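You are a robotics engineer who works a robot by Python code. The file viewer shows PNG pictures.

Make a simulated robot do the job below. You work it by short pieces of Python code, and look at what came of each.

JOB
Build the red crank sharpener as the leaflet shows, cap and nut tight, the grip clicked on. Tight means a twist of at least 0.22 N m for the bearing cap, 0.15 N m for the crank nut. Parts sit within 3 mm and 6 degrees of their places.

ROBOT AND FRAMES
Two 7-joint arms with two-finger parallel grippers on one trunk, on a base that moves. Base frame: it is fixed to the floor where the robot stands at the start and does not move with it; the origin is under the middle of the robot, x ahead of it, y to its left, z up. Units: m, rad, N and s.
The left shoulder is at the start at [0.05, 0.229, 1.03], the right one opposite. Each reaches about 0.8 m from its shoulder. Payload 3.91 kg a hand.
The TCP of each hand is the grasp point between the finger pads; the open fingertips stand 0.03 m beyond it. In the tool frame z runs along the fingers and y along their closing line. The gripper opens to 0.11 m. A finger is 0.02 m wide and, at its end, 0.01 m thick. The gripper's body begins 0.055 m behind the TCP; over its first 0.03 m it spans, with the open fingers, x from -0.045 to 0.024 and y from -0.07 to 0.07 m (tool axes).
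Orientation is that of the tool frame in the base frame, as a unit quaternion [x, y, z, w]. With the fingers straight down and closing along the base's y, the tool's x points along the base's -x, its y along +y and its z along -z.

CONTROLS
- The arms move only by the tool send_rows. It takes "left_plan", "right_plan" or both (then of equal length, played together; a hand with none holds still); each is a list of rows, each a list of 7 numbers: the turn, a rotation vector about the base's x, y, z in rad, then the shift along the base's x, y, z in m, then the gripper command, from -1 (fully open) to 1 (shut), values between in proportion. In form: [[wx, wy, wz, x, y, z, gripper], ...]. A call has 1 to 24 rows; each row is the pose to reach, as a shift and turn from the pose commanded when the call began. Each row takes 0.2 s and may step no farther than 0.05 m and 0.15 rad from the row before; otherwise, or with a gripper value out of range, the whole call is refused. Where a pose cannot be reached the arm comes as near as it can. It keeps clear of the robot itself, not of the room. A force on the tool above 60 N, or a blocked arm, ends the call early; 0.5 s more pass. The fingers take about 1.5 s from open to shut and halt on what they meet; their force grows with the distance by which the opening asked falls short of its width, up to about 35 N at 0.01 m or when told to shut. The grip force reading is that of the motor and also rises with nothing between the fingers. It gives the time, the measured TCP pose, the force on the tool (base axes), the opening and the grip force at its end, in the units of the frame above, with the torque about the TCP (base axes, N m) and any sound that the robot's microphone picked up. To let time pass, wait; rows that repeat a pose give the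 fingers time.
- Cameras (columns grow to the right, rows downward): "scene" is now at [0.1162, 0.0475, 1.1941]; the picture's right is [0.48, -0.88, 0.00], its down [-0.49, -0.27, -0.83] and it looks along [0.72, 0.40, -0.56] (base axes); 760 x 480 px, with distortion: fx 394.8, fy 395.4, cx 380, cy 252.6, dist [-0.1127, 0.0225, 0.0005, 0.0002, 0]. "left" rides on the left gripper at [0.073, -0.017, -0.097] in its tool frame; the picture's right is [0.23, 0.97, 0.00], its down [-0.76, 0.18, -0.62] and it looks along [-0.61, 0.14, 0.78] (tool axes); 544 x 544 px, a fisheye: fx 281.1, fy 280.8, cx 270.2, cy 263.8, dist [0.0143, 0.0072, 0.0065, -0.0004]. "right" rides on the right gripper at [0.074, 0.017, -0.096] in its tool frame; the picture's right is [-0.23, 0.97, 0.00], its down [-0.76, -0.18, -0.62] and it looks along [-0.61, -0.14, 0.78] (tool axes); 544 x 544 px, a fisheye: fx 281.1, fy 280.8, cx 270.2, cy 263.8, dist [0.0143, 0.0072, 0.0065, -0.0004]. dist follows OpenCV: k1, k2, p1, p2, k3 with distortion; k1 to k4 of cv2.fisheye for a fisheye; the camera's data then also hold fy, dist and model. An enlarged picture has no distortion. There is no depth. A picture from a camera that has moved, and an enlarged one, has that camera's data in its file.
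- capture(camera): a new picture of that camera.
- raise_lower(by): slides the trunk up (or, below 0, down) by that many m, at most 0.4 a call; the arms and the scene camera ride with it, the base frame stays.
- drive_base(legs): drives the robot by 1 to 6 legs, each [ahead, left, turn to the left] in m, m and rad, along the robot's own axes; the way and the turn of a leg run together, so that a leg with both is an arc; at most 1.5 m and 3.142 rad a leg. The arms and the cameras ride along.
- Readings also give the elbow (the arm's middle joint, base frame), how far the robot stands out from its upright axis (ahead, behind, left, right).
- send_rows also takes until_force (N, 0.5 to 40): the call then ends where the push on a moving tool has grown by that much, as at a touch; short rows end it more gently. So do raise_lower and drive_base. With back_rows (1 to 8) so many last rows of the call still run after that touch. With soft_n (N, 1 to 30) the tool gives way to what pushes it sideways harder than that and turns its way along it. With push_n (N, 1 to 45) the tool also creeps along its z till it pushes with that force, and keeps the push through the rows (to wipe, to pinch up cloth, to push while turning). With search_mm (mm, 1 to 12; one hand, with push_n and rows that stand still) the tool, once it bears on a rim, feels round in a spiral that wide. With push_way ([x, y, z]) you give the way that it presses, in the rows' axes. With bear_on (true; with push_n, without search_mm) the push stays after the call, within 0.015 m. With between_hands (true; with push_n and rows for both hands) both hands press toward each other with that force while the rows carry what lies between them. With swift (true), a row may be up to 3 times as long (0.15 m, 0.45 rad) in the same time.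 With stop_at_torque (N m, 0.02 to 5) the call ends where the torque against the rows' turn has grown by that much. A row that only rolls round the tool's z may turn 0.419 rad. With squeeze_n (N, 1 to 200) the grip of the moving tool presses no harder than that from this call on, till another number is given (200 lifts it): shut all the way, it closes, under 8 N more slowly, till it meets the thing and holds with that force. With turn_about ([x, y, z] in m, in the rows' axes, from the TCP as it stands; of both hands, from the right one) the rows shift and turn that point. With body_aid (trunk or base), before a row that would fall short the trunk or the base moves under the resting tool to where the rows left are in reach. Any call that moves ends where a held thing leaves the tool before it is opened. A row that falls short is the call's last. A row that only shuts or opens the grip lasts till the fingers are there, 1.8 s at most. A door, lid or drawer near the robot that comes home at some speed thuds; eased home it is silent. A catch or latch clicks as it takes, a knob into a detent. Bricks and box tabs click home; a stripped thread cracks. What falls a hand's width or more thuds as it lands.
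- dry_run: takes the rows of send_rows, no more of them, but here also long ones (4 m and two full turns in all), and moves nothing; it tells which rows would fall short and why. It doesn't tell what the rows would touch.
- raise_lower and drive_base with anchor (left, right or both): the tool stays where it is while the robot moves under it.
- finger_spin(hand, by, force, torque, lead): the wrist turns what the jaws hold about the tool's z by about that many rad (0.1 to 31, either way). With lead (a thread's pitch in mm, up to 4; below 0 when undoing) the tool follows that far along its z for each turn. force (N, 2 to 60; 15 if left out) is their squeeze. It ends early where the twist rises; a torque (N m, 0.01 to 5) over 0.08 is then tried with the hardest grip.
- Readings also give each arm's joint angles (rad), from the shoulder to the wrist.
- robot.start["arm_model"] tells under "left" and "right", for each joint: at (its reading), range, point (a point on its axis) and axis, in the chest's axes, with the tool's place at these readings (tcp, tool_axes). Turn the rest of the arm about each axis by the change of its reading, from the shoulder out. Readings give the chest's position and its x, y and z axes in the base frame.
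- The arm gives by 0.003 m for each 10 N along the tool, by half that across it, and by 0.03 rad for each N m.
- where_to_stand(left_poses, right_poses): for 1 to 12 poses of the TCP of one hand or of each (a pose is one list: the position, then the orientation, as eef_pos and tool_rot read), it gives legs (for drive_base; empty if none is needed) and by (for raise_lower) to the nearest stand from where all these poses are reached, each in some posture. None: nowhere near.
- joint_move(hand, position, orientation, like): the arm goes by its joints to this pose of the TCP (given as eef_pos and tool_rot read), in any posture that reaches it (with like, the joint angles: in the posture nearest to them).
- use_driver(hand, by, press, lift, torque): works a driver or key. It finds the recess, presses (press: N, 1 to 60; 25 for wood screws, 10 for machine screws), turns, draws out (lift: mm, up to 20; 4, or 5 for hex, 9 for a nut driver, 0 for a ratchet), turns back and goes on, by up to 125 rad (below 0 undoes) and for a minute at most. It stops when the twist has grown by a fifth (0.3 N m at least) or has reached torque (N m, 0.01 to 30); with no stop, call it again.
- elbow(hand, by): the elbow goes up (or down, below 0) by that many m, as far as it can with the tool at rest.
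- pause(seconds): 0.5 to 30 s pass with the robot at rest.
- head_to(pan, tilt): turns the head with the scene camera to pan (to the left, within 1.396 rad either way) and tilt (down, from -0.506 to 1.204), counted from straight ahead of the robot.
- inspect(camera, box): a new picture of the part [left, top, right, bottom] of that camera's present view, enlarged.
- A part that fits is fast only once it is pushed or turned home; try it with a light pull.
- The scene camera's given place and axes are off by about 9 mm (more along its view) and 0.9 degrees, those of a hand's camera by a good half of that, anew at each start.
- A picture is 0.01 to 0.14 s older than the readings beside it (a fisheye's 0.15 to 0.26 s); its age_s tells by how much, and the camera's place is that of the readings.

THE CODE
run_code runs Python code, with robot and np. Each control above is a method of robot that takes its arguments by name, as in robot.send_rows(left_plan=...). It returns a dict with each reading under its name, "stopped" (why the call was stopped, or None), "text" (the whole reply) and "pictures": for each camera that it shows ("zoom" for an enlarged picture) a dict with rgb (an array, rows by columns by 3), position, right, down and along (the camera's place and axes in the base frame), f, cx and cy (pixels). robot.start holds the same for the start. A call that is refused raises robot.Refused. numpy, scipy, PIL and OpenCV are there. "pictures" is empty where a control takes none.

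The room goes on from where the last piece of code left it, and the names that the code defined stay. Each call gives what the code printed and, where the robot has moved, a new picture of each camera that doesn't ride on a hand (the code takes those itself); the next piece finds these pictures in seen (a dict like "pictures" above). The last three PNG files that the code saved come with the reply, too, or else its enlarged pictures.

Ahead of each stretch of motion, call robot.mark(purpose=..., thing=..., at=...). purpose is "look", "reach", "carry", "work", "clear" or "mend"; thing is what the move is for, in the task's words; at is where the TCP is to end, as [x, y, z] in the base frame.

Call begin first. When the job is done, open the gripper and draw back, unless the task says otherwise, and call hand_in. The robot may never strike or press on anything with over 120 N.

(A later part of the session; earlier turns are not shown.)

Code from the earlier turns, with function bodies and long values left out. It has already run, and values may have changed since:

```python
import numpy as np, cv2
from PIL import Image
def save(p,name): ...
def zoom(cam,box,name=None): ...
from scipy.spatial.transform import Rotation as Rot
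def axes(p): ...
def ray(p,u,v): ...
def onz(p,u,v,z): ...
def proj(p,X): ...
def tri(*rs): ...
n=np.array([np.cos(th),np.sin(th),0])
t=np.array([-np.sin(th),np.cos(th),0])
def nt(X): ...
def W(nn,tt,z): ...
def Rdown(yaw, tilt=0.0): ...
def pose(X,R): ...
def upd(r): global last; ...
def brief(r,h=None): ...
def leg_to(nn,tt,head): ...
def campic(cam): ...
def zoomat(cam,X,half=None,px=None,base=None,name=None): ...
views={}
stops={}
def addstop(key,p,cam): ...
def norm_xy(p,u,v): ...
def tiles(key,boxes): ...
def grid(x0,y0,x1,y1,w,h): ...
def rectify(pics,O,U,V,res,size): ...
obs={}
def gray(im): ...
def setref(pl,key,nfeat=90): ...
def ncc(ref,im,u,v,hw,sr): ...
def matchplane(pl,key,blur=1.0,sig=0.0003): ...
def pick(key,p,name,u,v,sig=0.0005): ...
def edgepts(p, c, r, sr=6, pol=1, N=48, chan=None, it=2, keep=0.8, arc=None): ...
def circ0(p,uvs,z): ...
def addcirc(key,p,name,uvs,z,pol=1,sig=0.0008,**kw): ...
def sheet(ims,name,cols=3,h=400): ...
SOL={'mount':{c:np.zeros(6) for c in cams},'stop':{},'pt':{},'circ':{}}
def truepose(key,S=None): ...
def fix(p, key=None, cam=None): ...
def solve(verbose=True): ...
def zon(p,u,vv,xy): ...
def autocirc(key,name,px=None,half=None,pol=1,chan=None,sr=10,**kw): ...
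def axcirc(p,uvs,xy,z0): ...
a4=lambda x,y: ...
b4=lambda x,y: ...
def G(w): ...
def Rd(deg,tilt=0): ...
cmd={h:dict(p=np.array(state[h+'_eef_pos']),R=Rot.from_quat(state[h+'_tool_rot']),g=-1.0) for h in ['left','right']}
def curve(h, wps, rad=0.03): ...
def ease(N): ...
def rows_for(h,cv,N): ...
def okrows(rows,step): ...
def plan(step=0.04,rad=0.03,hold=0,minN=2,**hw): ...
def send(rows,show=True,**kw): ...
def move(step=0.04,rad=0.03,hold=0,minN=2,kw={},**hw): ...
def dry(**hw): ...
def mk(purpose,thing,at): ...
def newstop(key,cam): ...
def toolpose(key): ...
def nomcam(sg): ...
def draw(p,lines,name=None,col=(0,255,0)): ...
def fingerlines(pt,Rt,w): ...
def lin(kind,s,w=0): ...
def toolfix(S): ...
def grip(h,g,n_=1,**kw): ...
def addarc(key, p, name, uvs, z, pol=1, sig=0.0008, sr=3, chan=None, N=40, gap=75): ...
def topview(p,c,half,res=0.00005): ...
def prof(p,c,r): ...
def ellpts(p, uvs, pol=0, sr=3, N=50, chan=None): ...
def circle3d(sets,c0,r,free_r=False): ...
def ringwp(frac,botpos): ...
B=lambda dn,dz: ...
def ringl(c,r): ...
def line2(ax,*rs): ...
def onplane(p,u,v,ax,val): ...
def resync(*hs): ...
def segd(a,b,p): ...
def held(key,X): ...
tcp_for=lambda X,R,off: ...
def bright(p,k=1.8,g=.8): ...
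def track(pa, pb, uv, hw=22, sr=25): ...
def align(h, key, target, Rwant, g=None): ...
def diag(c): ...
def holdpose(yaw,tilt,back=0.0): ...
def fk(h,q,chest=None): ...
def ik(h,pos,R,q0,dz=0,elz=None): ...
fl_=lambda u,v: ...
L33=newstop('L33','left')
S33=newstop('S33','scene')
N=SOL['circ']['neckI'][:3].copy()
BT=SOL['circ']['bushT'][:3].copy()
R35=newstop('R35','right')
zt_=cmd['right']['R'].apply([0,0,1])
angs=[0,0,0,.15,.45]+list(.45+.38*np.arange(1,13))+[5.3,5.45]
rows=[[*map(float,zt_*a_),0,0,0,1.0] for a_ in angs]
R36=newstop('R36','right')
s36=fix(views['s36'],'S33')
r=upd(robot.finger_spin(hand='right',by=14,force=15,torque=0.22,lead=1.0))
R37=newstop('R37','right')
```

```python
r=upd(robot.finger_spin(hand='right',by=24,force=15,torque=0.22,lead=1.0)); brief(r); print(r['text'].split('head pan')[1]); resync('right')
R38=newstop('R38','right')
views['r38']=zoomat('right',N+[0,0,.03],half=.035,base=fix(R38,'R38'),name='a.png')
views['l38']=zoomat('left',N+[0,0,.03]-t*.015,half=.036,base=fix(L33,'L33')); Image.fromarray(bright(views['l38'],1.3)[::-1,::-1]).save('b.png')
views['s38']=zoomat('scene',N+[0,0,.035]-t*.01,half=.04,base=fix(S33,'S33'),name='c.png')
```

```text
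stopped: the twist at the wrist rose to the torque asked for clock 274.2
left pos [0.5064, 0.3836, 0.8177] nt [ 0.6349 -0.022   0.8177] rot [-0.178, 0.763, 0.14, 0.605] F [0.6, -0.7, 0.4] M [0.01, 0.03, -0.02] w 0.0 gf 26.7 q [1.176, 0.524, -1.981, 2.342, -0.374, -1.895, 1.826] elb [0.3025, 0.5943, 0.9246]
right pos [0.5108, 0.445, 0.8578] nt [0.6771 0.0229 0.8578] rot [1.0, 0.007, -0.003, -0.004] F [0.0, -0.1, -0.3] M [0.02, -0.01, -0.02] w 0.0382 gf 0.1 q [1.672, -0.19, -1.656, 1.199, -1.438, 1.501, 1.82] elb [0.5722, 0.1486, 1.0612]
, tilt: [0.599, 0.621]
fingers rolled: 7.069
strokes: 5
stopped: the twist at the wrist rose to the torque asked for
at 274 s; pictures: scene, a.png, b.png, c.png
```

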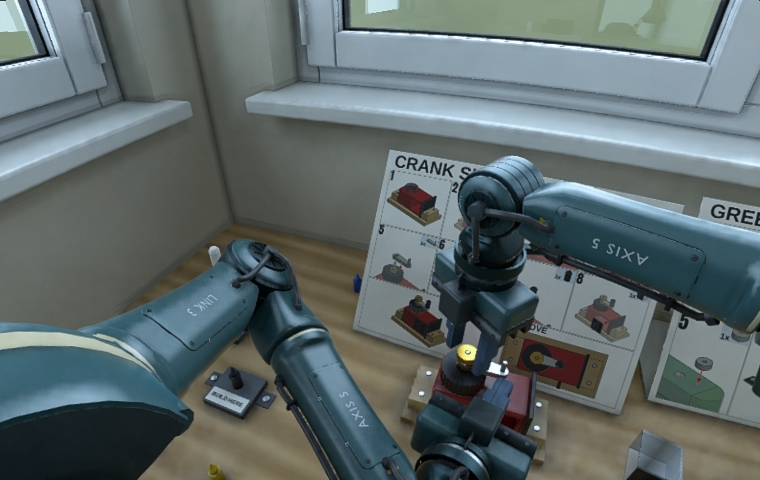

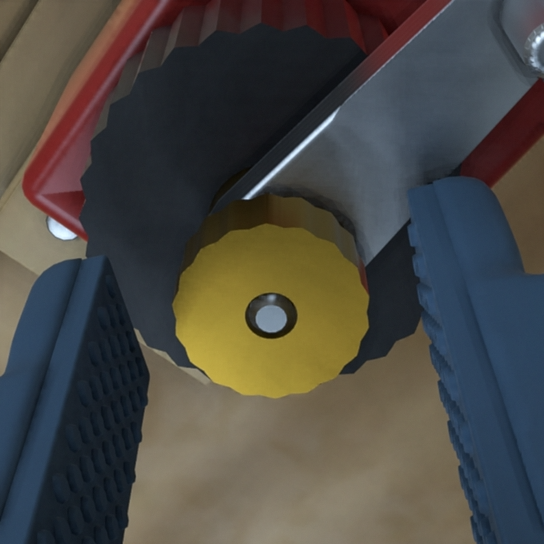

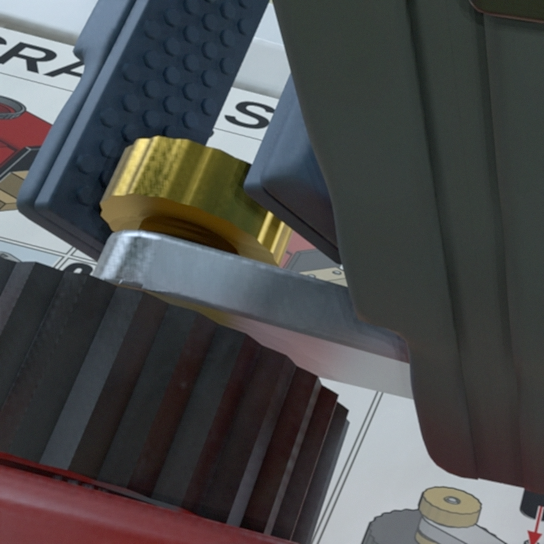

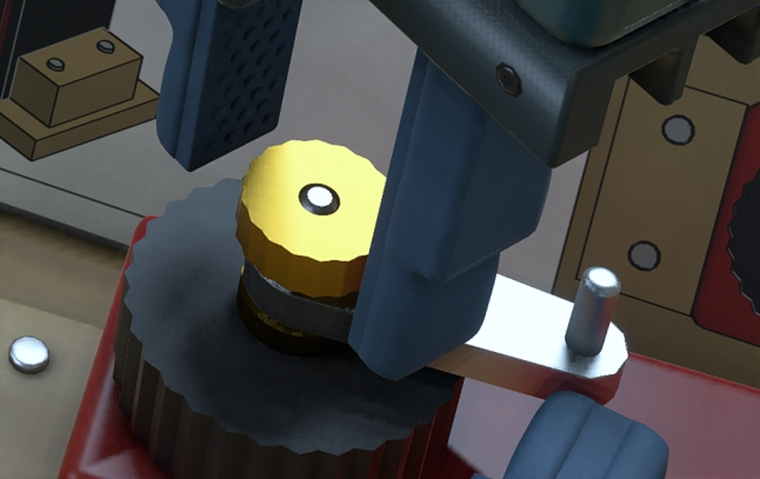

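```python
views['r38p']=zoomat('right',BT-t*.04+[0,0,.015],half=.022,base=fix(R38,'R38'),name='a.png')
views['l38b']=zoomat('left',BT+[0,0,.01]-t*.004,px=40,base=fix(L33,'L33')); Image.fromarray(bright(views['l38b'],2.0)[::-1,::-1]).save('b.png')
dbg=[]
addarc('R38',views['r38'],'nut38',[(246,315),(253,299),(271,293),(290,300),(297,316),(290,332),(271,339),(253,332),(246,317)],BT[2]+.022,pol=-1,chan=[.5,.5,0],sr=3,N=30)
addarc('S33',views['s38'],'nut38',[(299,197),(305,187),(318,183),(333,188),(340,201),(334,212),(320,215),(305,209),(299,199)],BT[2]+.022,pol=-1,chan=[.5,.5,0],sr=3,N=24)
pick('R38',views['r38'],'tip38',270,318.5,.0005); pick('S33',views['s38'],'tip38',319.5,196,.0005)
solve(False); dbg=[]; BT=SOL['circ']['bushT'][:3].copy(); N=SOL['circ']['neckI'][:3].copy()
print('nut top',nt(SOL['circ']['nut38'][:3]-BT)*1e3,'tip',nt(SOL['pt']['tip38']-BT)*1e3,np.round(SOL['stop']['R38']*1e3,1))
s38=fix(views['s38'],'S33'); s29=fix(views['s29'],'S27')
print('pin foot/top now',nt(onz(s38,584,345,BT[2]+.008)-BT)*1e3,nt(onz(s38,602,276,BT[2]+.0236)-BT)*1e3)
```

```text
R38 nut38 [0.6775 0.0219 0.8355] 0.00339 err 3e-06 30
S33 nut38 [0.6775 0.0223 0.8355] 0.00335 err 2e-06 24
nut top [ 0.5886 -0.3267 21.9544] tip [ 0.6366 -0.2522 22.6597] [-0.1  0.3  0.   0.3  0.1 -0.1]
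pin foot/top now [ -1.5279 -45.5494   8.    ] [ -0.1915 -45.32    23.6   ]
at 274 s; pictures: a.png, b.png
```

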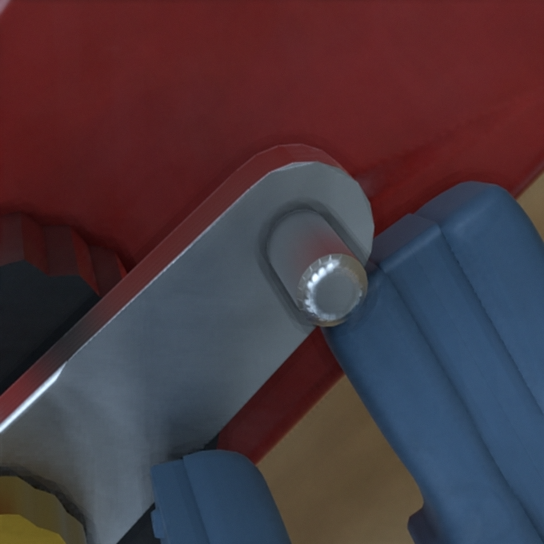

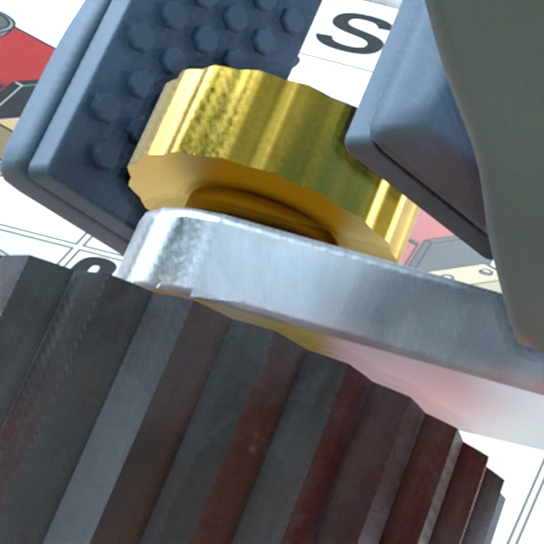

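```python
r38=fix(views['r38p'],'R38')
PT,e=tri(ray(r38,334,292),ray(s38,602,276)); print('pin top',nt(PT-BT)*1e3,e)
print('pin foot',axcirc(r38,[(268,250),(275,222),(300,208),(322,215)],PT,BT[2]+.008),axcirc(s38,[(566,340),(572,351),(585,356),(598,351)],PT,BT[2]+.008),BT[2])
# crank edges: same edge seen by right and scene cameras
l38=fix(views['l38'],'L33')
tipc=SOL['pt']['tip38']; u_=PT-tipc; u_[2]=0; u_/=np.linalg.norm(u_); v_=np.cross([0,0,1.],u_)
print('heading',np.degrees(np.arctan2(u_@t,u_@n)))
def crank_lines(h,u_,v_,tilt=0):
    out=[]
    for dz in (0,-.007):
        pts=[h+.010*(np.cos(a_)*-u_+np.sin(a_)*v_) for a_ in np.linspace(-1.64,1.64,14)]+[h+.045*u_+.007*(np.cos(a_)*u_-np.sin(a_)*v_) for a_ in np.linspace(-1.5,1.5,12)]
        pts.append(pts[0]); out.append([p+[0,0,dz-tilt*((p-h)@u_)] for p in pts])
    return out
h_=np.array([tipc[0],tipc[1],PT[2]-.0156])
for P_,nm in [(s38,'a.png'),(fix(views['r38'],'R38'),'b.png'),(l38,'c.png')]:
    P_=dict(P_); P_['rgb']=bright(P_,1.4); draw(P_,crank_lines(h_,u_,v_)+[ringl(BT,.01)],nm)
print('crank top at',(h_[2]-BT[2])*1e3)
```

```text
pin top [ -1.583  -45.439   25.1294] [0.000261617177674072, 0.00026161717767391384]
pin foot (array([0.8232, 0.0031]), np.float64(0.00036699407498580645)) (array([0.8219, 0.0026]), np.float64(0.00018679877331329855)) 0.813455829118364
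heading -92.81210498986404
crank top at 9.529391480005977
at 274 s; pictures: a.png, b.png, c.png
```

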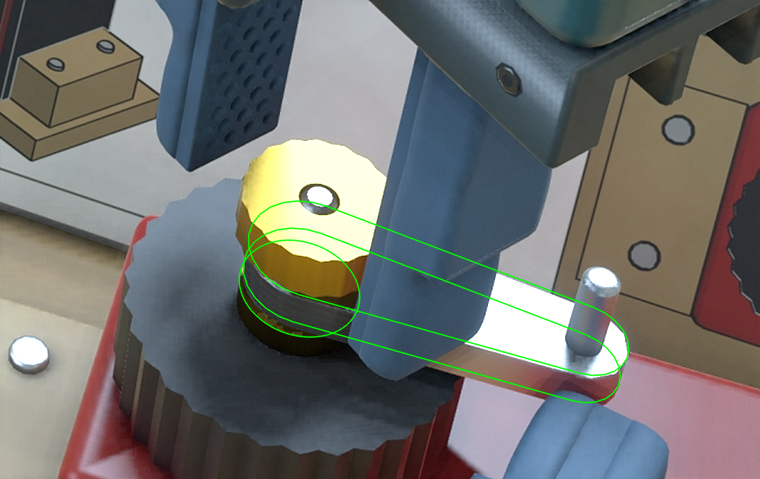

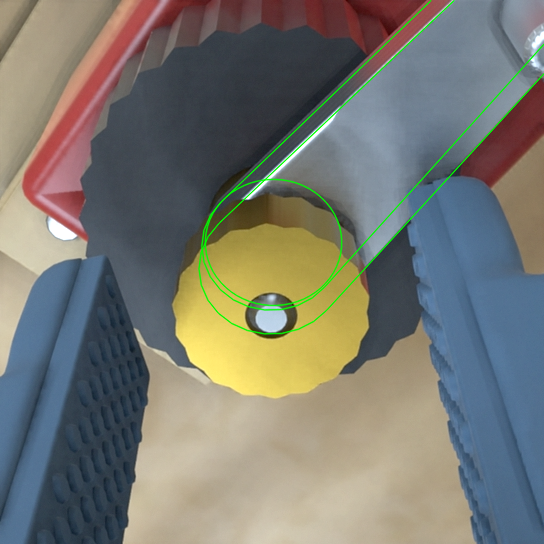

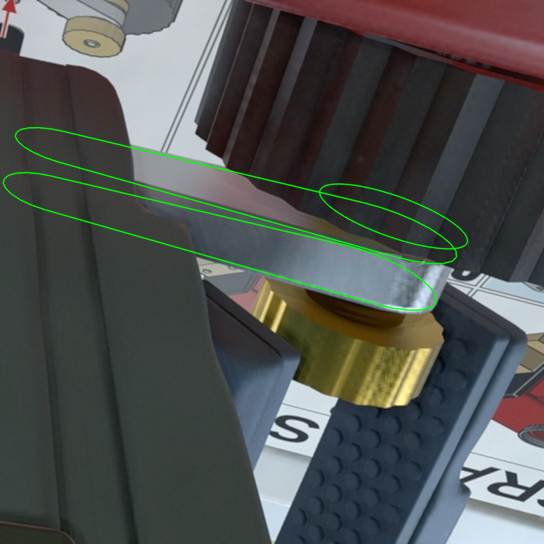

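```python
DR=W(.685,-.235,.74)
def besttile(key,X):
    best=None
    for p in stops[key]['tiles']:
        u,v=proj(fix(p,key),X)[0]; H,Wd=p['rgb'].shape[:2]; m=min(u,v,Wd-u,H-v)
        if best is None or m>best[0]: best=(m,p)
    return best[1]
d1=besttile('S3',DR); d2=besttile('R2',DR); d3=besttile('R14',DR)
Image.fromarray(bright(d1,1.5)).save('a.png'); Image.fromarray(bright(d2,1.5)).save('b.png')
views['s38d']=zoom('scene',[590,400,716,480]); Image.fromarray(bright(views['s38d'],1.5)).save('c.png')
GT=SOL['pt']['gripTop']; lg_=fix(views['l15_grip'],'L15'); print(nt(GT))
print('line',axcirc(lg_,[(252,365),(280,310),(360,260),(440,233),(503,228)],GT,.738),'bottom',axcirc(lg_,[(135,250),(170,190),(240,143),(310,120),(360,120)],GT,.716),'shoulder',axcirc(lg_,[(287,405),(320,350),(400,298),(480,266),(540,260)],GT,.743))
```

```text
[0.7796 0.4852 0.7456]
line (array([0.7371, 0.0086]), np.float64(0.0021962333973034277)) bottom (array([0.7187, 0.0077]), np.float64(0.0019095218229351748)) shoulder (array([0.7434, 0.0101]), np.float64(0.0019700958934053374))
at 274 s; pictures: a.png, b.png, c.png
```

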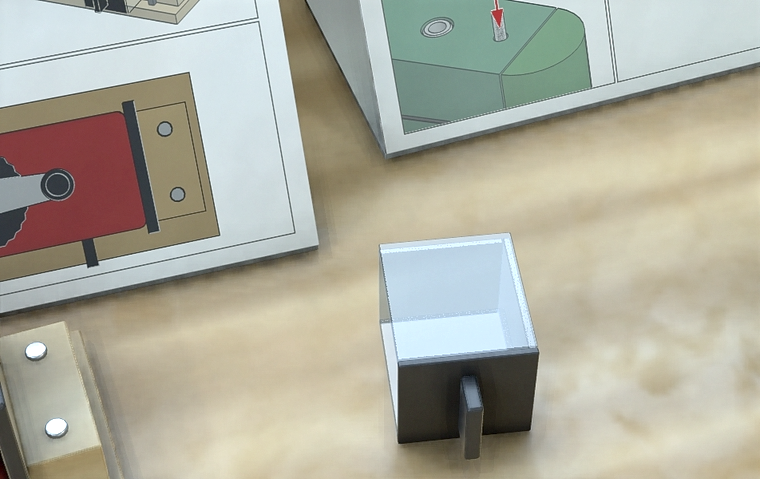

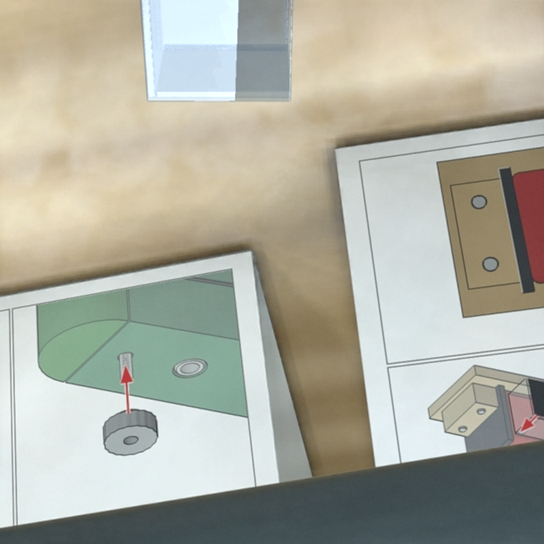

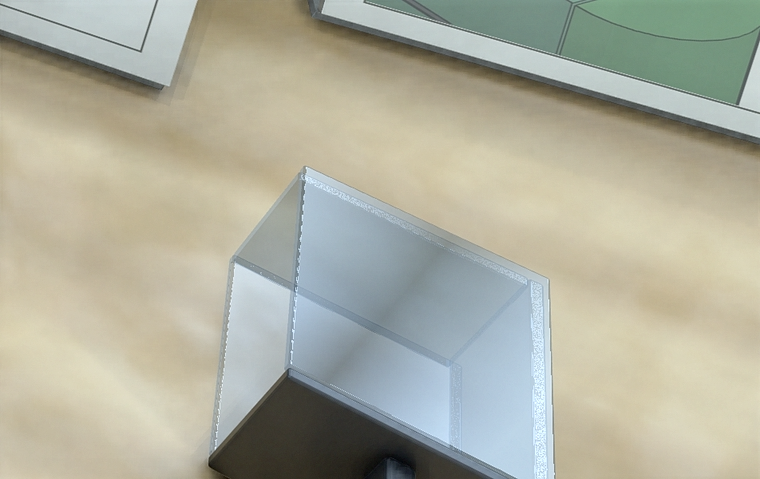

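```python
for nm,a_,b_,c_ in [('drBL',(379,244),(291,101),(304,166)),('drBR',(511,233),(148,100),(549,280)),('drFL',(398,362),None,(289,369)),('drFLb',(399,443),None,(208,463))]:
    pick('S3',d1,nm,*a_,.0008); pick('S33',views['s38d'],nm,*c_,.0008)
    if b_: pick('R2',d2,nm,*b_,.001)
solve(False)
for nm in ['drBL','drBR','drFL','drFLb']: print(nm,nt(SOL['pt'][nm]))
f3=fix(d1,'S3'); zt=SOL['pt']['drBL'][2]; zb=SOL['pt']['drFLb'][2]
FL=onz(f3,398,362,zt); FR=onz(f3,538,348,zt); BL=onz(f3,379,244,zt); BR=onz(f3,511,233,zt)
print([nt(x) for x in (FL,FR,BL,BR)]); ud=(BL+BR-FL-FR)/2; print(np.linalg.norm(ud),np.linalg.norm(FL-FR)); ud/=np.linalg.norm(ud); yawd=np.degrees(np.arctan2(ud@t,ud@n)); print('yaw',yawd)
vd=np.cross([0,0,1.],ud); mid=(FL+FR)/2
for uv in [(469,377),(475,407),(472,459)]:
    X=onplane(f3,*uv,vd,mid@vd); print('tab',((X-mid)@ud).round(4),X[2].round(4))
print('opening',[nt(SOL['pt'][k]) for k in ('openTL','openTR','openBL','baseFR')])
pr=mid-ud*.075+[0,0,.075]; print(nt(pr))
pR=cmd['right']['p']; RR=cmd['right']['R']; print(np.degrees(np.arctan2(-(RR.apply([1,0,0])@t),-(RR.apply([1,0,0])@n))))
```

```text
drBL [ 0.6946 -0.2121  0.7608]
drBR [ 0.6837 -0.2606  0.7605]
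drFL [ 0.639  -0.1999  0.7612]
drFLb [ 0.6394 -0.2006  0.7127]
[array([ 0.6392, -0.1999,  0.7608]), array([ 0.6286, -0.2483,  0.7608]), array([ 0.6944, -0.2123,  0.7608]), array([ 0.6831, -0.2607,  0.7608])]
0.05625278871341629 0.04950594277478617
yaw -12.74946998477013
tab -0.0036 0.7529
tab -0.0171 0.7531
tab -0.0179 0.7233
opening [array([ 0.6454, -0.0056,  0.7798]), array([ 0.6471, -0.0575,  0.7782]), array([ 0.6449, -0.0056,  0.7327]), array([ 0.632 , -0.1007,  0.7233])]
[ 0.5607 -0.2076  0.8358]
141.6787716622434
at 274 s; pictures: none, as the robot has not moved
```

```python
cmd['right']['g']=G(.038); p0=cmd['right']['p'].copy()
pr=mid-ud*.045+[0,0,.11]
wr_=[(p0+[0,0,.045],None),(W(.68,-.10,.915),Rd(205)),(W(.64,-.19,.90),Rd(285,8)),(pr,Rd(yawd,25),G(.03))]
mk('clear','crank nut',pr)
r=move(right=wr_,rad=0.02,step=0.04)
def handpts(p,R,w=.04):
    pts=[(x,y,z) for x in (-.045,-.02,.024) for y in np.linspace(-.075,.075,7) for z in (-.055,-.085,-.115)]
    pts+=[(x,s*(w/2+y),z) for x in(-.01,.01) for s in(1,-1) for y in (0,.02) for z in (.03,0,-.03)]
    pts+=[(.073+x,y,-.097+z) for x in(-.02,.028) for y in(-.042,.042) for z in(-.03,.02)]
    return p+R.apply(np.array(pts))
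def clearance(h,rows):
    out=[]
    for q in rows:
        p=cmd[h]['p']+q[3:6]; R=Rot.from_rotvec(q[:3])*cmd[h]['R']; P=handpts(p,R); Q=np.c_[P@n,P@t,P[:,2]]
        dp=min(segd(np.array([.7037,.4143,.72]),np.array([.7037,.4143,.872]),x) for x in Q)-.009
        dl=min(np.hypot(max(0,x[1]-.22),max(0,(.755+(x[2]-.72)*.58-x[0])*.865)) for x in Q)
        ds=min(np.hypot(max(0,.595-x[1]),max(0,1.0-x[2])) for x in Q)
        dc=min(np.linalg.norm(np.maximum(0,np.maximum([.646,-.068,.7]-x,x-[.708,.052,.81]))) for x in Q)
        out.append((dp,dl,ds,dc))
    return np.round(np.min(out,0),3)
p0=cmd['left']['p'].copy()
wl1=[(p0+W(-.004,0,.048),None),(W(.67,.10,.89),Rd(-40,45),G(.02)),(W(.745,.26,.865),Rd(-85,10),G(.04))]
wl2=[(W(.79,.37,.842),Rd(-110,0)),(np.array([GT[0],GT[1],.838]),Rd(-122,0)),(np.array([GT[0],GT[1],.80]),Rd(-122,0),G(.04))]
print(clearance('left',plan(left=wl1+wl2,rad=.02)['left']))
rr=dry(left=[(w[0],w[1] or cmd['left']['R']) for w in wl1+wl2]+[(np.array([GT[0],GT[1],.76]),Rd(-122))])
```

```text
right err mm (nt) [ 0.6 -2.1  0. ] rot err mrad [-1.5 -3.7 -0.8]
right err mm (nt) [ 1.  -1.2  0.3] rot err mrad [ 0.3 -1.   2.9]
stopped: None clock 281.1
right pos [0.5944, 0.2058, 0.8711] nt [ 0.591  -0.2154  0.8711] rot [-0.224, 0.95, 0.05, 0.211] F [0.3, -0.3, -0.1] M [0.02, -0.01, 0.02] w 0.0306 gf 0.1 q [1.719, 0.682, -1.691, 2.288, -1.939, 1.492, -1.515] elb [0.6405, -0.1021, 1.0685]
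TEXT ["right joints allow a turn about the tool's z of: [4.712, -1.571]"]
[0.016 0.042 0.04  0.003]
left hand would fall short: row 2, 3, 4, 5, 6, 7 (row 2: joint 4 at its end (1 is at the shoulder); short by 0.114 m and 0.628 rad; another posture of the arm reaches the last pose; with body_aid the robot looks for a place from which the rows are in reach)
at 281 s; pictures: scene
```

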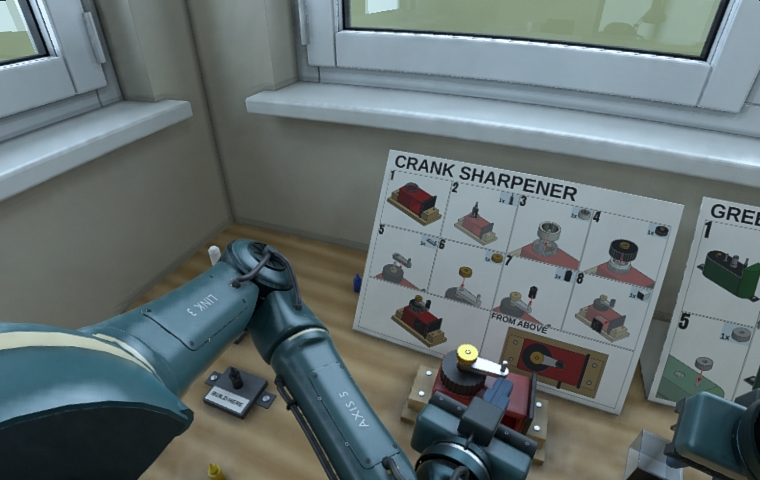

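```python
wl1=[(p0+W(-.003,0,.05),None),(W(.675,-.02,.895),Rd(-15,68)),(W(.70,.02,.905),Rd(-45,30),G(.02)),(W(.735,.16,.89),Rd(-75,3),G(.04)),(W(.775,.28,.87),Rd(-100,0))]
wl2=[(W(.805,.385,.858),Rd(-120,0)),(np.array([GT[0],GT[1],.845]),Rd(-128,0)),(np.array([GT[0],GT[1],.80]),Rd(-128,0),G(.04))]
print(clearance('left',plan(left=wl1+wl2,rad=.02)['left']))
rr=dry(left=[(w[0],w[1] or cmd['left']['R']) for w in wl1+wl2]+[(np.array([GT[0],GT[1],.76]),Rd(-128))])
if 'every row' in rr['text']:
    mk('reach','grip',[GT[0],GT[1],.76])
    r=move(left=wl1,rad=0.02,step=0.04); print('elbow',nt(np.array(r['left_elbow'])))
```

```text
[0.029 0.025 0.036 0.003]
every row is in reach
left err mm (nt) [-0.7  1.7  0.4] rot err mrad [-1.9 -0.7 -0.9]
stopped: None clock 285.4
left pos [0.4229, 0.7071, 0.8704] nt [0.7743 0.2817 0.8704] rot [0.507, 0.862, 0.0, 0.001] F [-0.4, 0.1, -0.8] M [-0.02, -0.01, 0.02] w 0.0398 gf 0.0 q [1.682, 1.213, -1.627, 1.607, 1.613, -1.616, -1.124] elb [0.1277, 0.6693, 1.0446]
TEXT ["left joints allow a turn about the tool's z of: [1.745, -4.014]"]
elbow [0.5214 0.4386 1.0446]
at 285 s; pictures: scene
```

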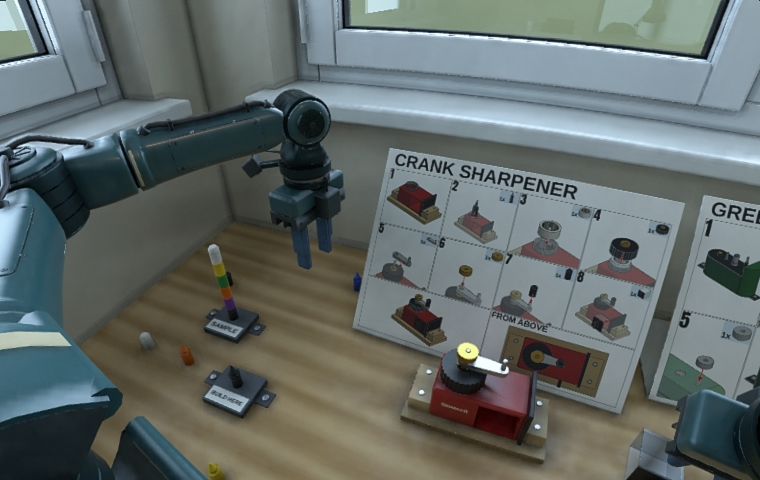

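```python
L39=newstop('L39','left'); views['l39']=zoomat('left',GT-[0,0,.012],px=30,base=fix(L39,'L39'),name='c.png')
r=move(left=wl2,rad=0.02,step=0.03,hold=2); print('elbow',nt(np.array(r['left_elbow'])))
L40=newstop('L40','left'); S40=newstop('S40','scene')
views['l40']=zoomat('left',GT-[0,0,.008],half=.03,base=fix(L40,'L40')); Image.fromarray(bright(views['l40'],2.2)).save('a.png'); save(L40,'b.png')
```

```text
Traceback (most recent call last):
  File "code105", line 2, in <module>
    L39=newstop('L39','left'); views['l39']=zoomat('left',GT-[0,0,.012],px=30,base=fix(L39,'L39'),name='c.png')
                                            ~~~~~~^^^^^^^^^^^^^^^^^^^^^^^^^^^^^^^^^^^^^^^^^^^^^^^^^^^^^^^^^^^^^
  File "code13", line 11, in zoomat
    p=zoom(cam,[round(a) for a in b],name); p['cam']=cam
  File "code2", line 3, in zoom
    r=robot.inspect(camera=cam,box=[int(b) for b in box]); p=r['pictures']['zoom']
Refused: -54 is not a number from 0 to 544
at 285 s; pictures: none, as the robot has not moved
```

```python
stops.pop('L39')
r=move(left=wl2,rad=0.02,step=0.03,hold=2); print('elbow',nt(np.array(r['left_elbow'])))
L40=newstop('L40','left'); S40=newstop('S40','scene')
views['l40']=zoomat('left',GT-[0,0,.008],half=.03,base=fix(L40,'L40')); Image.fromarray(bright(views['l40'],2.2)).save('a.png'); save(L40,'b.png')
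```

```text
left err mm (nt) [-0.5 -0.8 -1. ] rot err mrad [-0.2  2.  -5.5]
stopped: None clock 288.1
left pos [0.2987, 0.8674, 0.799] nt [0.7791 0.4844 0.799 ] rot [0.702, 0.712, -0.001, 0.0] F [-0.3, 0.0, -0.1] M [0.02, 0.01, -0.01] w 0.0398 gf 0.1 q [1.461, 1.356, -1.597, 1.124, 1.607, -1.443, -2.244] elb [0.0808, 0.6653, 1.0248]
TEXT ["left joints allow a turn about the tool's z of: [0.698, -5.236]"]
elbow [0.4825 0.4651 1.0248]
at 288 s; pictures: scene, a.png, b.png
```

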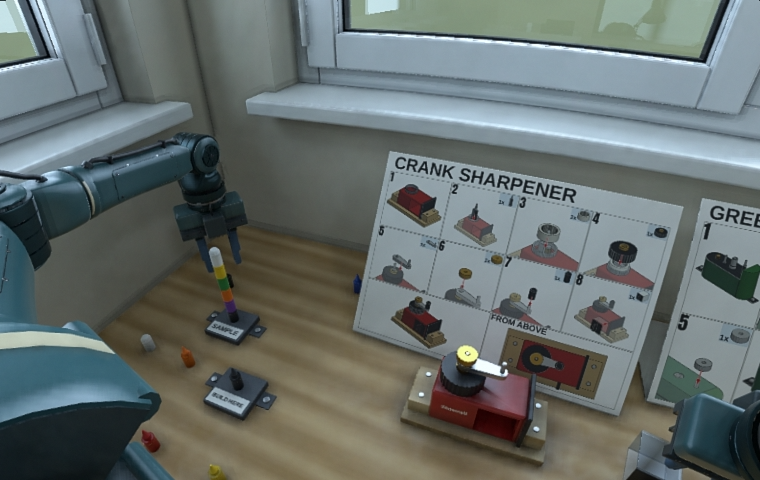

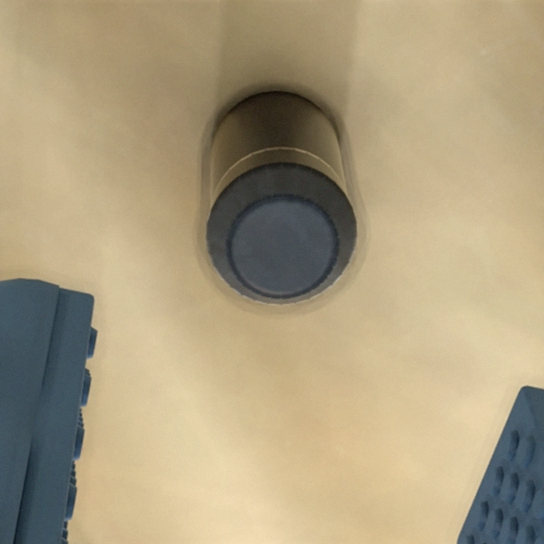

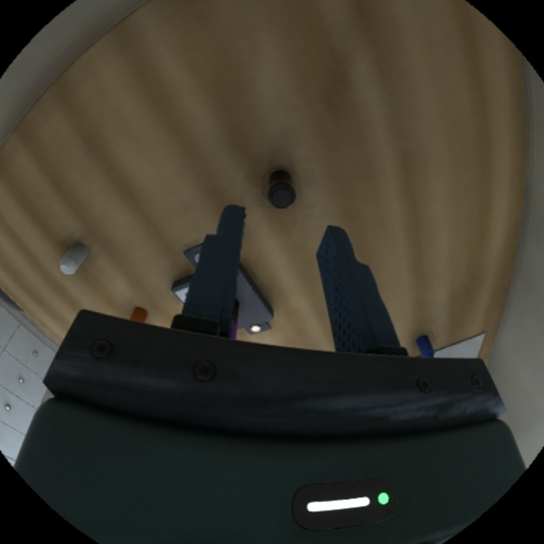

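```python
pick('L40',views['l40'],'gripTop',283,246,.0006); pick('L15',views['l15_grip'],'gripTop',462,361,.002)
obs[('S1','gripTop')]=(obs[('S1','gripTop')][0],.003)
solve(False); GT=SOL['pt']['gripTop'].copy(); print(nt(GT),np.round(SOL['stop']['L40']*1e3,1))
l40=fix(views['l40'],'L40')
print('flat',axcirc(l40,[(227,245),(245,208),(283,195),(323,210),(339,245),(322,284),(283,298),(243,283)],GT,GT[2]))
print('shoulder',axcirc(l40,[(206,235),(225,188),(280,163),(335,185),(357,235),(335,282),(282,304),(228,283)],GT,GT[2]-.003))
print('line',axcirc(l40,[(213,195),(240,161),(280,148),(320,160),(345,190)],GT,GT[2]-.007))
print('bottom',axcirc(l40,[(216,130),(240,103),(275,92),(310,102),(335,130)],GT,.716))
lg_=fix(views['l15_grip'],'L15')
print('L15 line',axcirc(lg_,[(252,365),(280,310),(360,260),(440,233),(503,228)],GT,.738),'bottom',axcirc(lg_,[(135,250),(170,190),(240,143),(310,120),(360,120)],GT,.716))
pt,Rt=toolpose('L40'); print(nt(pt),nt(Rt[:,2]))
```

```text
[0.7824 0.4902 0.7411] [-0.9 -0.5  0.1 -0.7  0.9 -0.5]
flat (array([0.7415, 0.0062]), np.float64(0.00011806155575090193))
shoulder (array([0.7384, 0.0084]), np.float64(0.00020427913803488205))
line (array([0.733, 0.008]), np.float64(0.0001371370032038164))
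bottom (array([0.7152, 0.0081]), np.float64(0.00010541473721092064))
L15 line (array([0.7324, 0.008 ]), np.float64(0.00028804641833757565)) bottom (array([0.7142, 0.0079]), np.float64(0.0001862878286147049))
[0.7796 0.4851 0.7998] [-0.0042  0.0007 -1.    ]
at 288 s; pictures: none, as the robot has not moved
```

```python
gg=np.array([GT[0],GT[1],.7525]); w_=align('left','L40',gg,Rd(-128),G(.03))
mk('reach','grip',gg)
r=move(left=[(w_[0]+[0,0,.026],w_[1],G(.035)),w_],step=0.018,rad=0.008)
r=grip('left',1.0)
L41=newstop('L41','left')
views['l41']=zoomat('left',GT-[0,0,.01],half=.022,base=fix(L41,'L41')); Image.fromarray(bright(views['l41'],2.2)).save('a.png')
```

```text
left err mm (nt) [ 0.1  0.8 -0.1] rot err mrad [-1.5  6.  -1.4]
stopped: None clock 289.4
left pos [0.2971, 0.8745, 0.7524] nt [0.7823 0.4909 0.7524] rot [0.698, 0.716, -0.001, 0.001] F [0.0, 0.7, 0.5] M [0.0, 0.0, 0.01] w 0.0307 gf 0.0 q [1.349, 1.311, -1.611, 1.042, 1.653, -1.325, -2.278] elb [0.0945, 0.664, 1.0171]
TEXT ["left joints allow a turn about the tool's z of: [0.698, -5.236]"]
left err mm (nt) [-0.1  0.5  0.1] rot err mrad [-1.5  6.  -1.4]
stopped: None clock 290.1
left pos [0.2971, 0.8743, 0.7525] nt [0.7822 0.4908 0.7525] rot [0.698, 0.716, -0.001, 0.001] F [1.2, 0.8, -0.2] M [-0.02, 0.05, 0.01] w 0.0151 gf 34.8 q [1.349, 1.311, -1.611, 1.044, 1.653, -1.325, -2.278] elb [0.0945, 0.664, 1.0171]
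TEXT ["left joints allow a turn about the tool's z of: [0.698, -5.236]"]
at 290 s; pictures: scene, a.png
```

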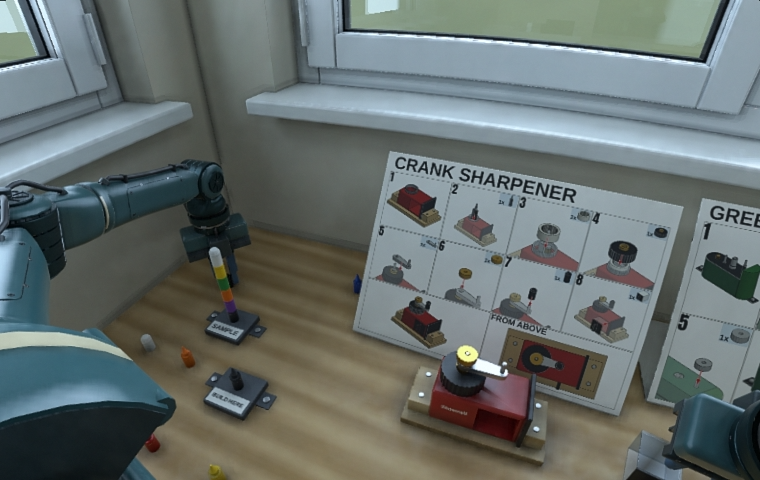

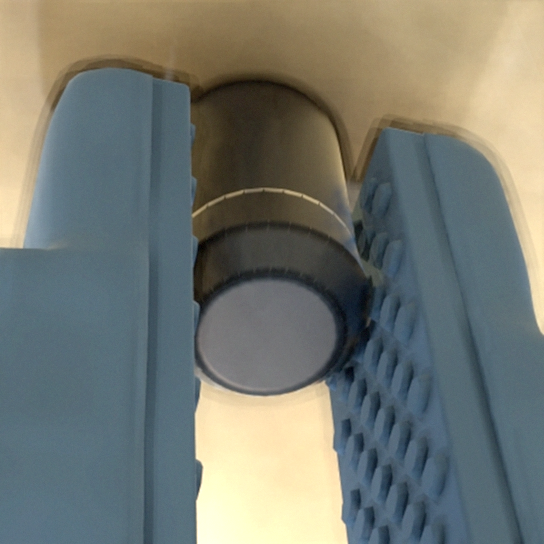

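```python
l41=fix(views['l41'],'L41'); c_,r_=circ0(l41,[(195,335),(215,290),(270,271),(325,292),(345,335),(322,380),(268,395),(215,378)],GT[2]+.0002); gripT=held('L41',c_); print(gripT*1e3,r_)
c2,r2=circ0(l41,[(198,98),(225,84),(258,80),(300,94),(330,124)],.7152); print(held('L41',c2)*1e3,r2)
Rp=Rd(-45); hv=tcp_for(PT+[0,0,.026+.003],Rp,gripT); print(nt(hv))
p0=cmd['left']['p'].copy()
wps=[(np.array([p0[0],p0[1],.85]),None),(W(.805,.385,.86),Rd(-120)),(W(.77,.27,.88),Rd(-100)),(W(.70,.06,.90),Rd(-55)),(hv+[0,0,.018],Rp),(hv,Rp)]
print(clearance('left',plan(left=wps,rad=.02)['left']))
rr=dry(left=[(w[0],w[1] or cmd['left']['R']) for w in wps]+[(hv-[0,0,.02],Rp)])
if 'every row' in rr['text']:
    mk('carry','grip',hv-[0,0,.019])
    r=move(left=wps,rad=0.02,step=0.04,hold=2); print('elbow',nt(np.array(r['left_elbow'])))
    L42=newstop('L42','left'); S42=newstop('S42','scene'); R42=newstop('R42','right')
    views['l42']=zoomat('left',PT+[0,0,.002]+t*.008,half=.035,base=fix(L42,'L42')); Image.fromarray(bright(views['l42'],1.4)).save('a.png')
    views['r42']=zoomat('right',PT+[0,0,.002],px=28,base=fix(R42,'R42')); Image.fromarray(bright(views['r42'],1.4)[::-1,::-1]).save('b.png')
    views['s42']=zoomat('scene',PT+t*.015,half=.04,base=fix(S42,'S42'),name='c.png')
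```

```text
[ 0.1984  0.0715 10.6467] 0.005954389794099374
[ 0.7396 -0.5859 36.703 ] 0.007706126145235555
[ 0.6754 -0.023   0.8782]
[0.037 0.031 0.027 0.038]
every row is in reach
left err mm (nt) [-0.2  1.  -0.9] rot err mrad [-2.8 -0.1 -5.5]
stopped: None clock 294.6
left pos [0.5377, 0.409, 0.8773] nt [ 0.6752 -0.022   0.8773] rot [0.054, 0.999, -0.001, 0.001] F [-0.1, -0.2, -1.0] M [0.0, 0.0, -0.01] w 0.0151 gf 35.3 q [1.681, 0.562, -1.593, 1.819, 1.669, -1.578, 0.695] elb [0.3142, 0.6122, 1.064]
TEXT ["left joints allow a turn about the tool's z of: [3.665, -2.269]"]
elbow [0.6301 0.2767 1.064 ]
at 295 s; pictures: scene, a.png, b.png, c.png
```

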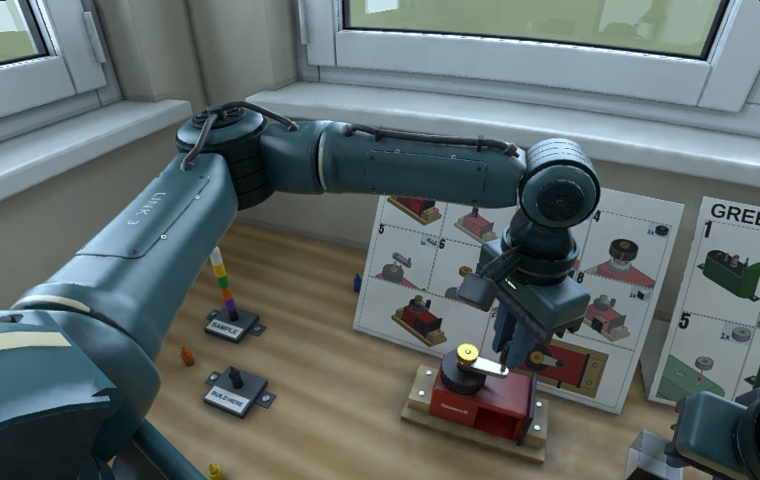

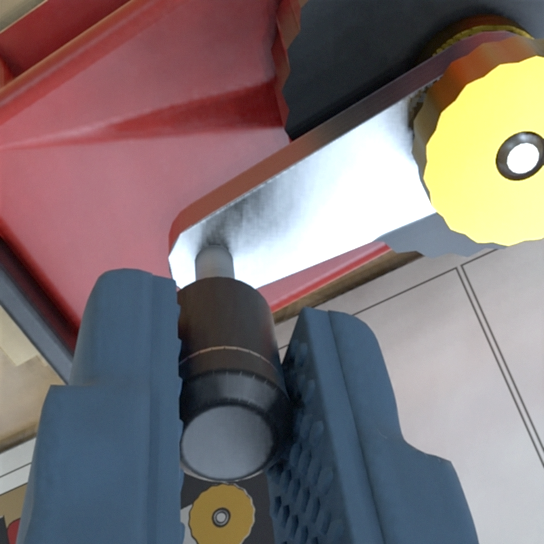

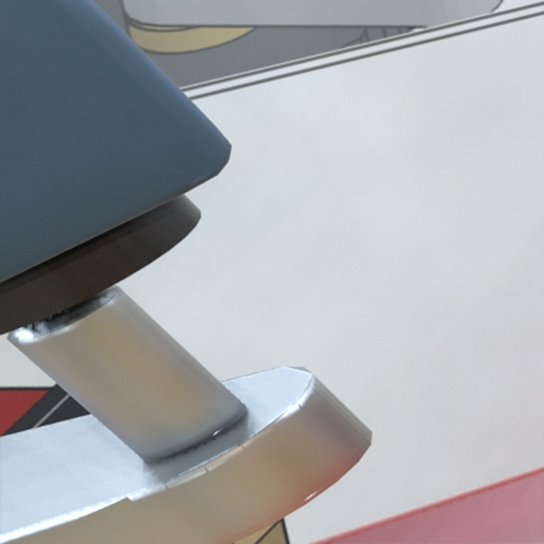

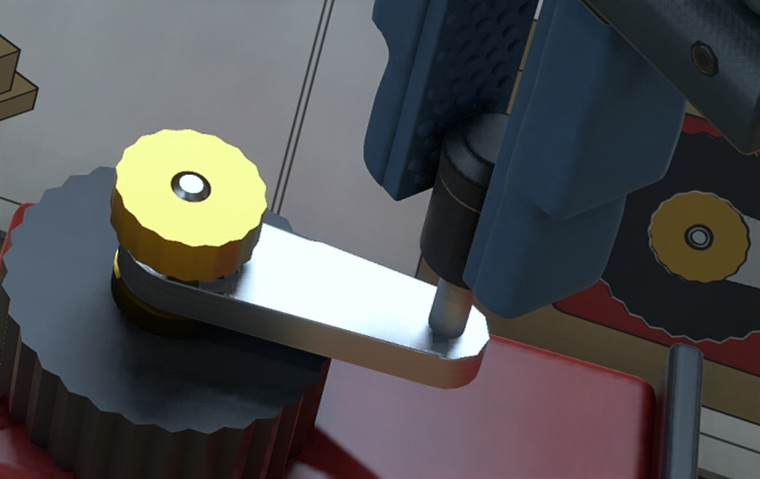

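```python
views['r42b']=zoomat('right',PT+[0,0,.002]+t*.004,px=48,base=fix(R42,'R42'))
pick('L42',views['l42'],'tip42',522.5,158,.0007); pick('S42',views['s42'],'tip42',191,184,.0005)
tiles('S42',grid(340,150,700,420,190,120)); matchplane('leaf1','S42'); tiles('L42',grid(250,130,544,360,120,120)); matchplane('leaf1','L42')
tiles('R42',grid(300,130,544,360,120,120)); matchplane('leaf1','R42')
solve(False); BT=SOL['circ']['bushT'][:3].copy()
print([np.round(SOL['stop'][k]*1e3,1) for k in('L42','R42','S42')],'tip',nt(SOL['pt']['tip42']-BT)*1e3)
l42=fix(views['l42'],'L42'); s42=fix(views['s42'],'S42'); r42=fix(views['r42'],'R42')
def lateral(p,uvs,ref):
    # sideways offset (mm, to the left as seen) of each ray from the upright line through ref
    o=p['position']; a=(ref-o)[:2]; a/=np.linalg.norm(a); b=np.array([-a[1],a[0]]); out=[]
    for u,v in uvs:
        d=ray(p,u,v)[1]; s=((ref-o)[:2]@a)/(d[:2]@a); X=o+s*d; out.append([(X-ref)[:2]@b*1e3,(X[2]-BT[2])*1e3])
    return np.round(out,2).tolist(),np.round(nt(np.r_[b,0])[:2],2)
print('L pin',lateral(l42,[(195.5,268),(233.5,268)],PT)); print('L grip',lateral(l42,[(277,345)],PT))
print('S pin',lateral(s42,[(434,300),(467,315)],PT)); print('S grip',lateral(s42,[(428,205),(421,240)],PT))
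print('R pin',lateral(r42,[fl_(*q) for q in [(75,400),(185,351),(30,358),(140,306)]],PT)); print('R grip',lateral(r42,[fl_(193,203)],PT))
pt,Rt=toolpose('L42'); print('grip by hand',nt(pt+Rt@(gripT+[0,0,.026])-PT)*1e3,nt(Rt[:,2]))
c_,r_=circ0(l42,[(180,291),(195,281),(218,277),(245,285),(265,303)],(pt+Rt@gripT)[2]-.026); print('grip bottom',nt(c_-PT)*1e3,r_)
c_,r_=circ0(l42,[(181,445),(196,412),(229,402),(262,414),(274,443),(258,471),(225,482),(193,470)],(pt+Rt@gripT)[2]); print('grip top',nt(c_-PT)*1e3,r_)
Image.fromarray(bright(views['r42b'],1.4)[::-1,::-1]).save('a.png')
```

```text
leaf1 S42 43 res px 0.07
leaf1 L42 21 res px 0.4
leaf1 R42 21 res px 0.43
[array([ 0.4, -1.1, -0.6,  0.3,  2. ,  2.7]), array([-0. , -0.1, -0.2,  0.7,  0.8, -0.4]), array([ 0. , -0.3, -0.1,  0.2, -0.1,  0.2])] tip [ 1.5723 -0.3895 21.3857]
L pin ([[-2.67, 11.31], [3.06, 12.33]], array([0.45, 0.89]))
L grip ([[7.74, 35.18]], array([0.45, 0.89]))
S pin ([[2.91, 13.67], [-2.66, 13.03]], array([0.1 , 0.99]))
S grip ([[7.83, 35.0], [7.41, 26.49]], array([0.1 , 0.99]))
R pin ([[3.25, 17.17], [-2.62, 16.56], [3.17, 22.23], [-2.73, 22.06]], array([-0.66,  0.75]))
R grip ([[-8.8, 28.31]], array([-0.66,  0.75]))
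grip by hand [ 0.9153 -0.1625  3.3532] [ 0.0014 -0.0027 -1.    ]
grip bottom [-0.0238 -0.1907  3.353 ] 0.007413643378843913
grip top [ 1.0088 -0.344  29.353 ] 0.005803033926719469
at 295 s; pictures: a.png
```

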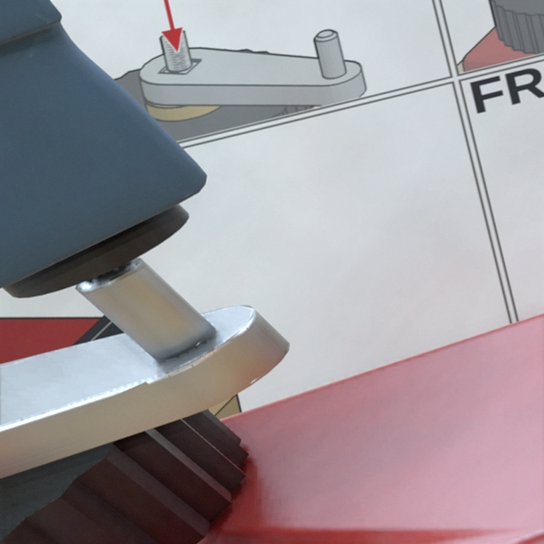

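```python
rb=fix(views['r42b'],'R42')
g_,b3=lateral(rb,[fl_(4,289),fl_(184,207)],PT); p_,_=lateral(rb,[fl_(115,322),fl_(178,299)],PT); print(g_,p_)
rg=(g_[0][0]-g_[1][0])/2; print('grip radius',rg)
A_=np.array([[.45,.89],[.1,.99],b3]); b_=np.array([7.74-rg-.2,7.6-rg-.12,(g_[0][0]+g_[1][0])/2-(p_[0][0]+p_[1][0])/2])
off=np.linalg.lstsq(A_,b_,rcond=None)[0]; print('offset mm',off,A_@off-b_)
if np.linalg.norm(off)<2:
    d=-W(off[0]*1e-3,off[1]*1e-3,0)
    rows=[[0,0,0,*map(float,d+[0,0,z]),1.0] for z in [0,-.0005,-.002,-.0035,-.005,-.007,-.009,-.011,-.013,-.015,-.0165,-.018,-.0195,-.021]]
    r=send({'left':rows},until_force=6)
    L43=newstop('L43','left')
    views['l43']=zoomat('left',PT+[0,0,.002]+t*.008,half=.035,base=fix(L43,'L43')); Image.fromarray(bright(views['l43'],1.4)).save('a.png')
    views['r43']=zoomat('right',PT+[0,0,.002]+t*.004,px=48,base=fix(R42,'R42')); Image.fromarray(bright(views['r43'],1.4)[::-1,::-1]).save('b.png')
    views['s43']=zoomat('scene',PT+t*.015,half=.04,base=fix(S42,'S42'),name='c.png')
```

```text
[[7.13, 28.79], [-8.92, 28.49]] [[3.07, 17.41], [-2.31, 16.13]]
grip radius 8.025
offset mm [ 0.8833 -0.8273] [ 0.1462 -0.1857  0.0716]
left err mm (nt) [ 0.6 -1.1  3.7] rot err mrad [ 0.1 -2.8 -7.5]
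stopped: stopped in row 14 (left hand): the force on the tool changed by as much as was asked; the commanded pose now lies on the row's line, as far along as the tool got clock 298.1
left pos [0.5382, 0.4081, 0.8607] nt [ 0.675  -0.023   0.8607] rot [0.055, 0.999, 0.001, 0.001] F [0.1, 0.4, 0.5] M [0.09, 0.01, -0.01] w 0.0151 gf 34.3 q [1.653, 0.562, -1.625, 1.826, 1.634, -1.541, 0.7] elb [0.3153, 0.6109, 1.0582]
TEXT ["left joints allow a turn about the tool's z of: [3.665, -2.269]", 'heard: snap', "stopped in row 14 (left hand): the force on the tool changed by as much as was asked; the commanded pose now lies on the row's line, as far along as the tool got"]
at 298 s; pictures: scene, a.png, b.png, c.png
```

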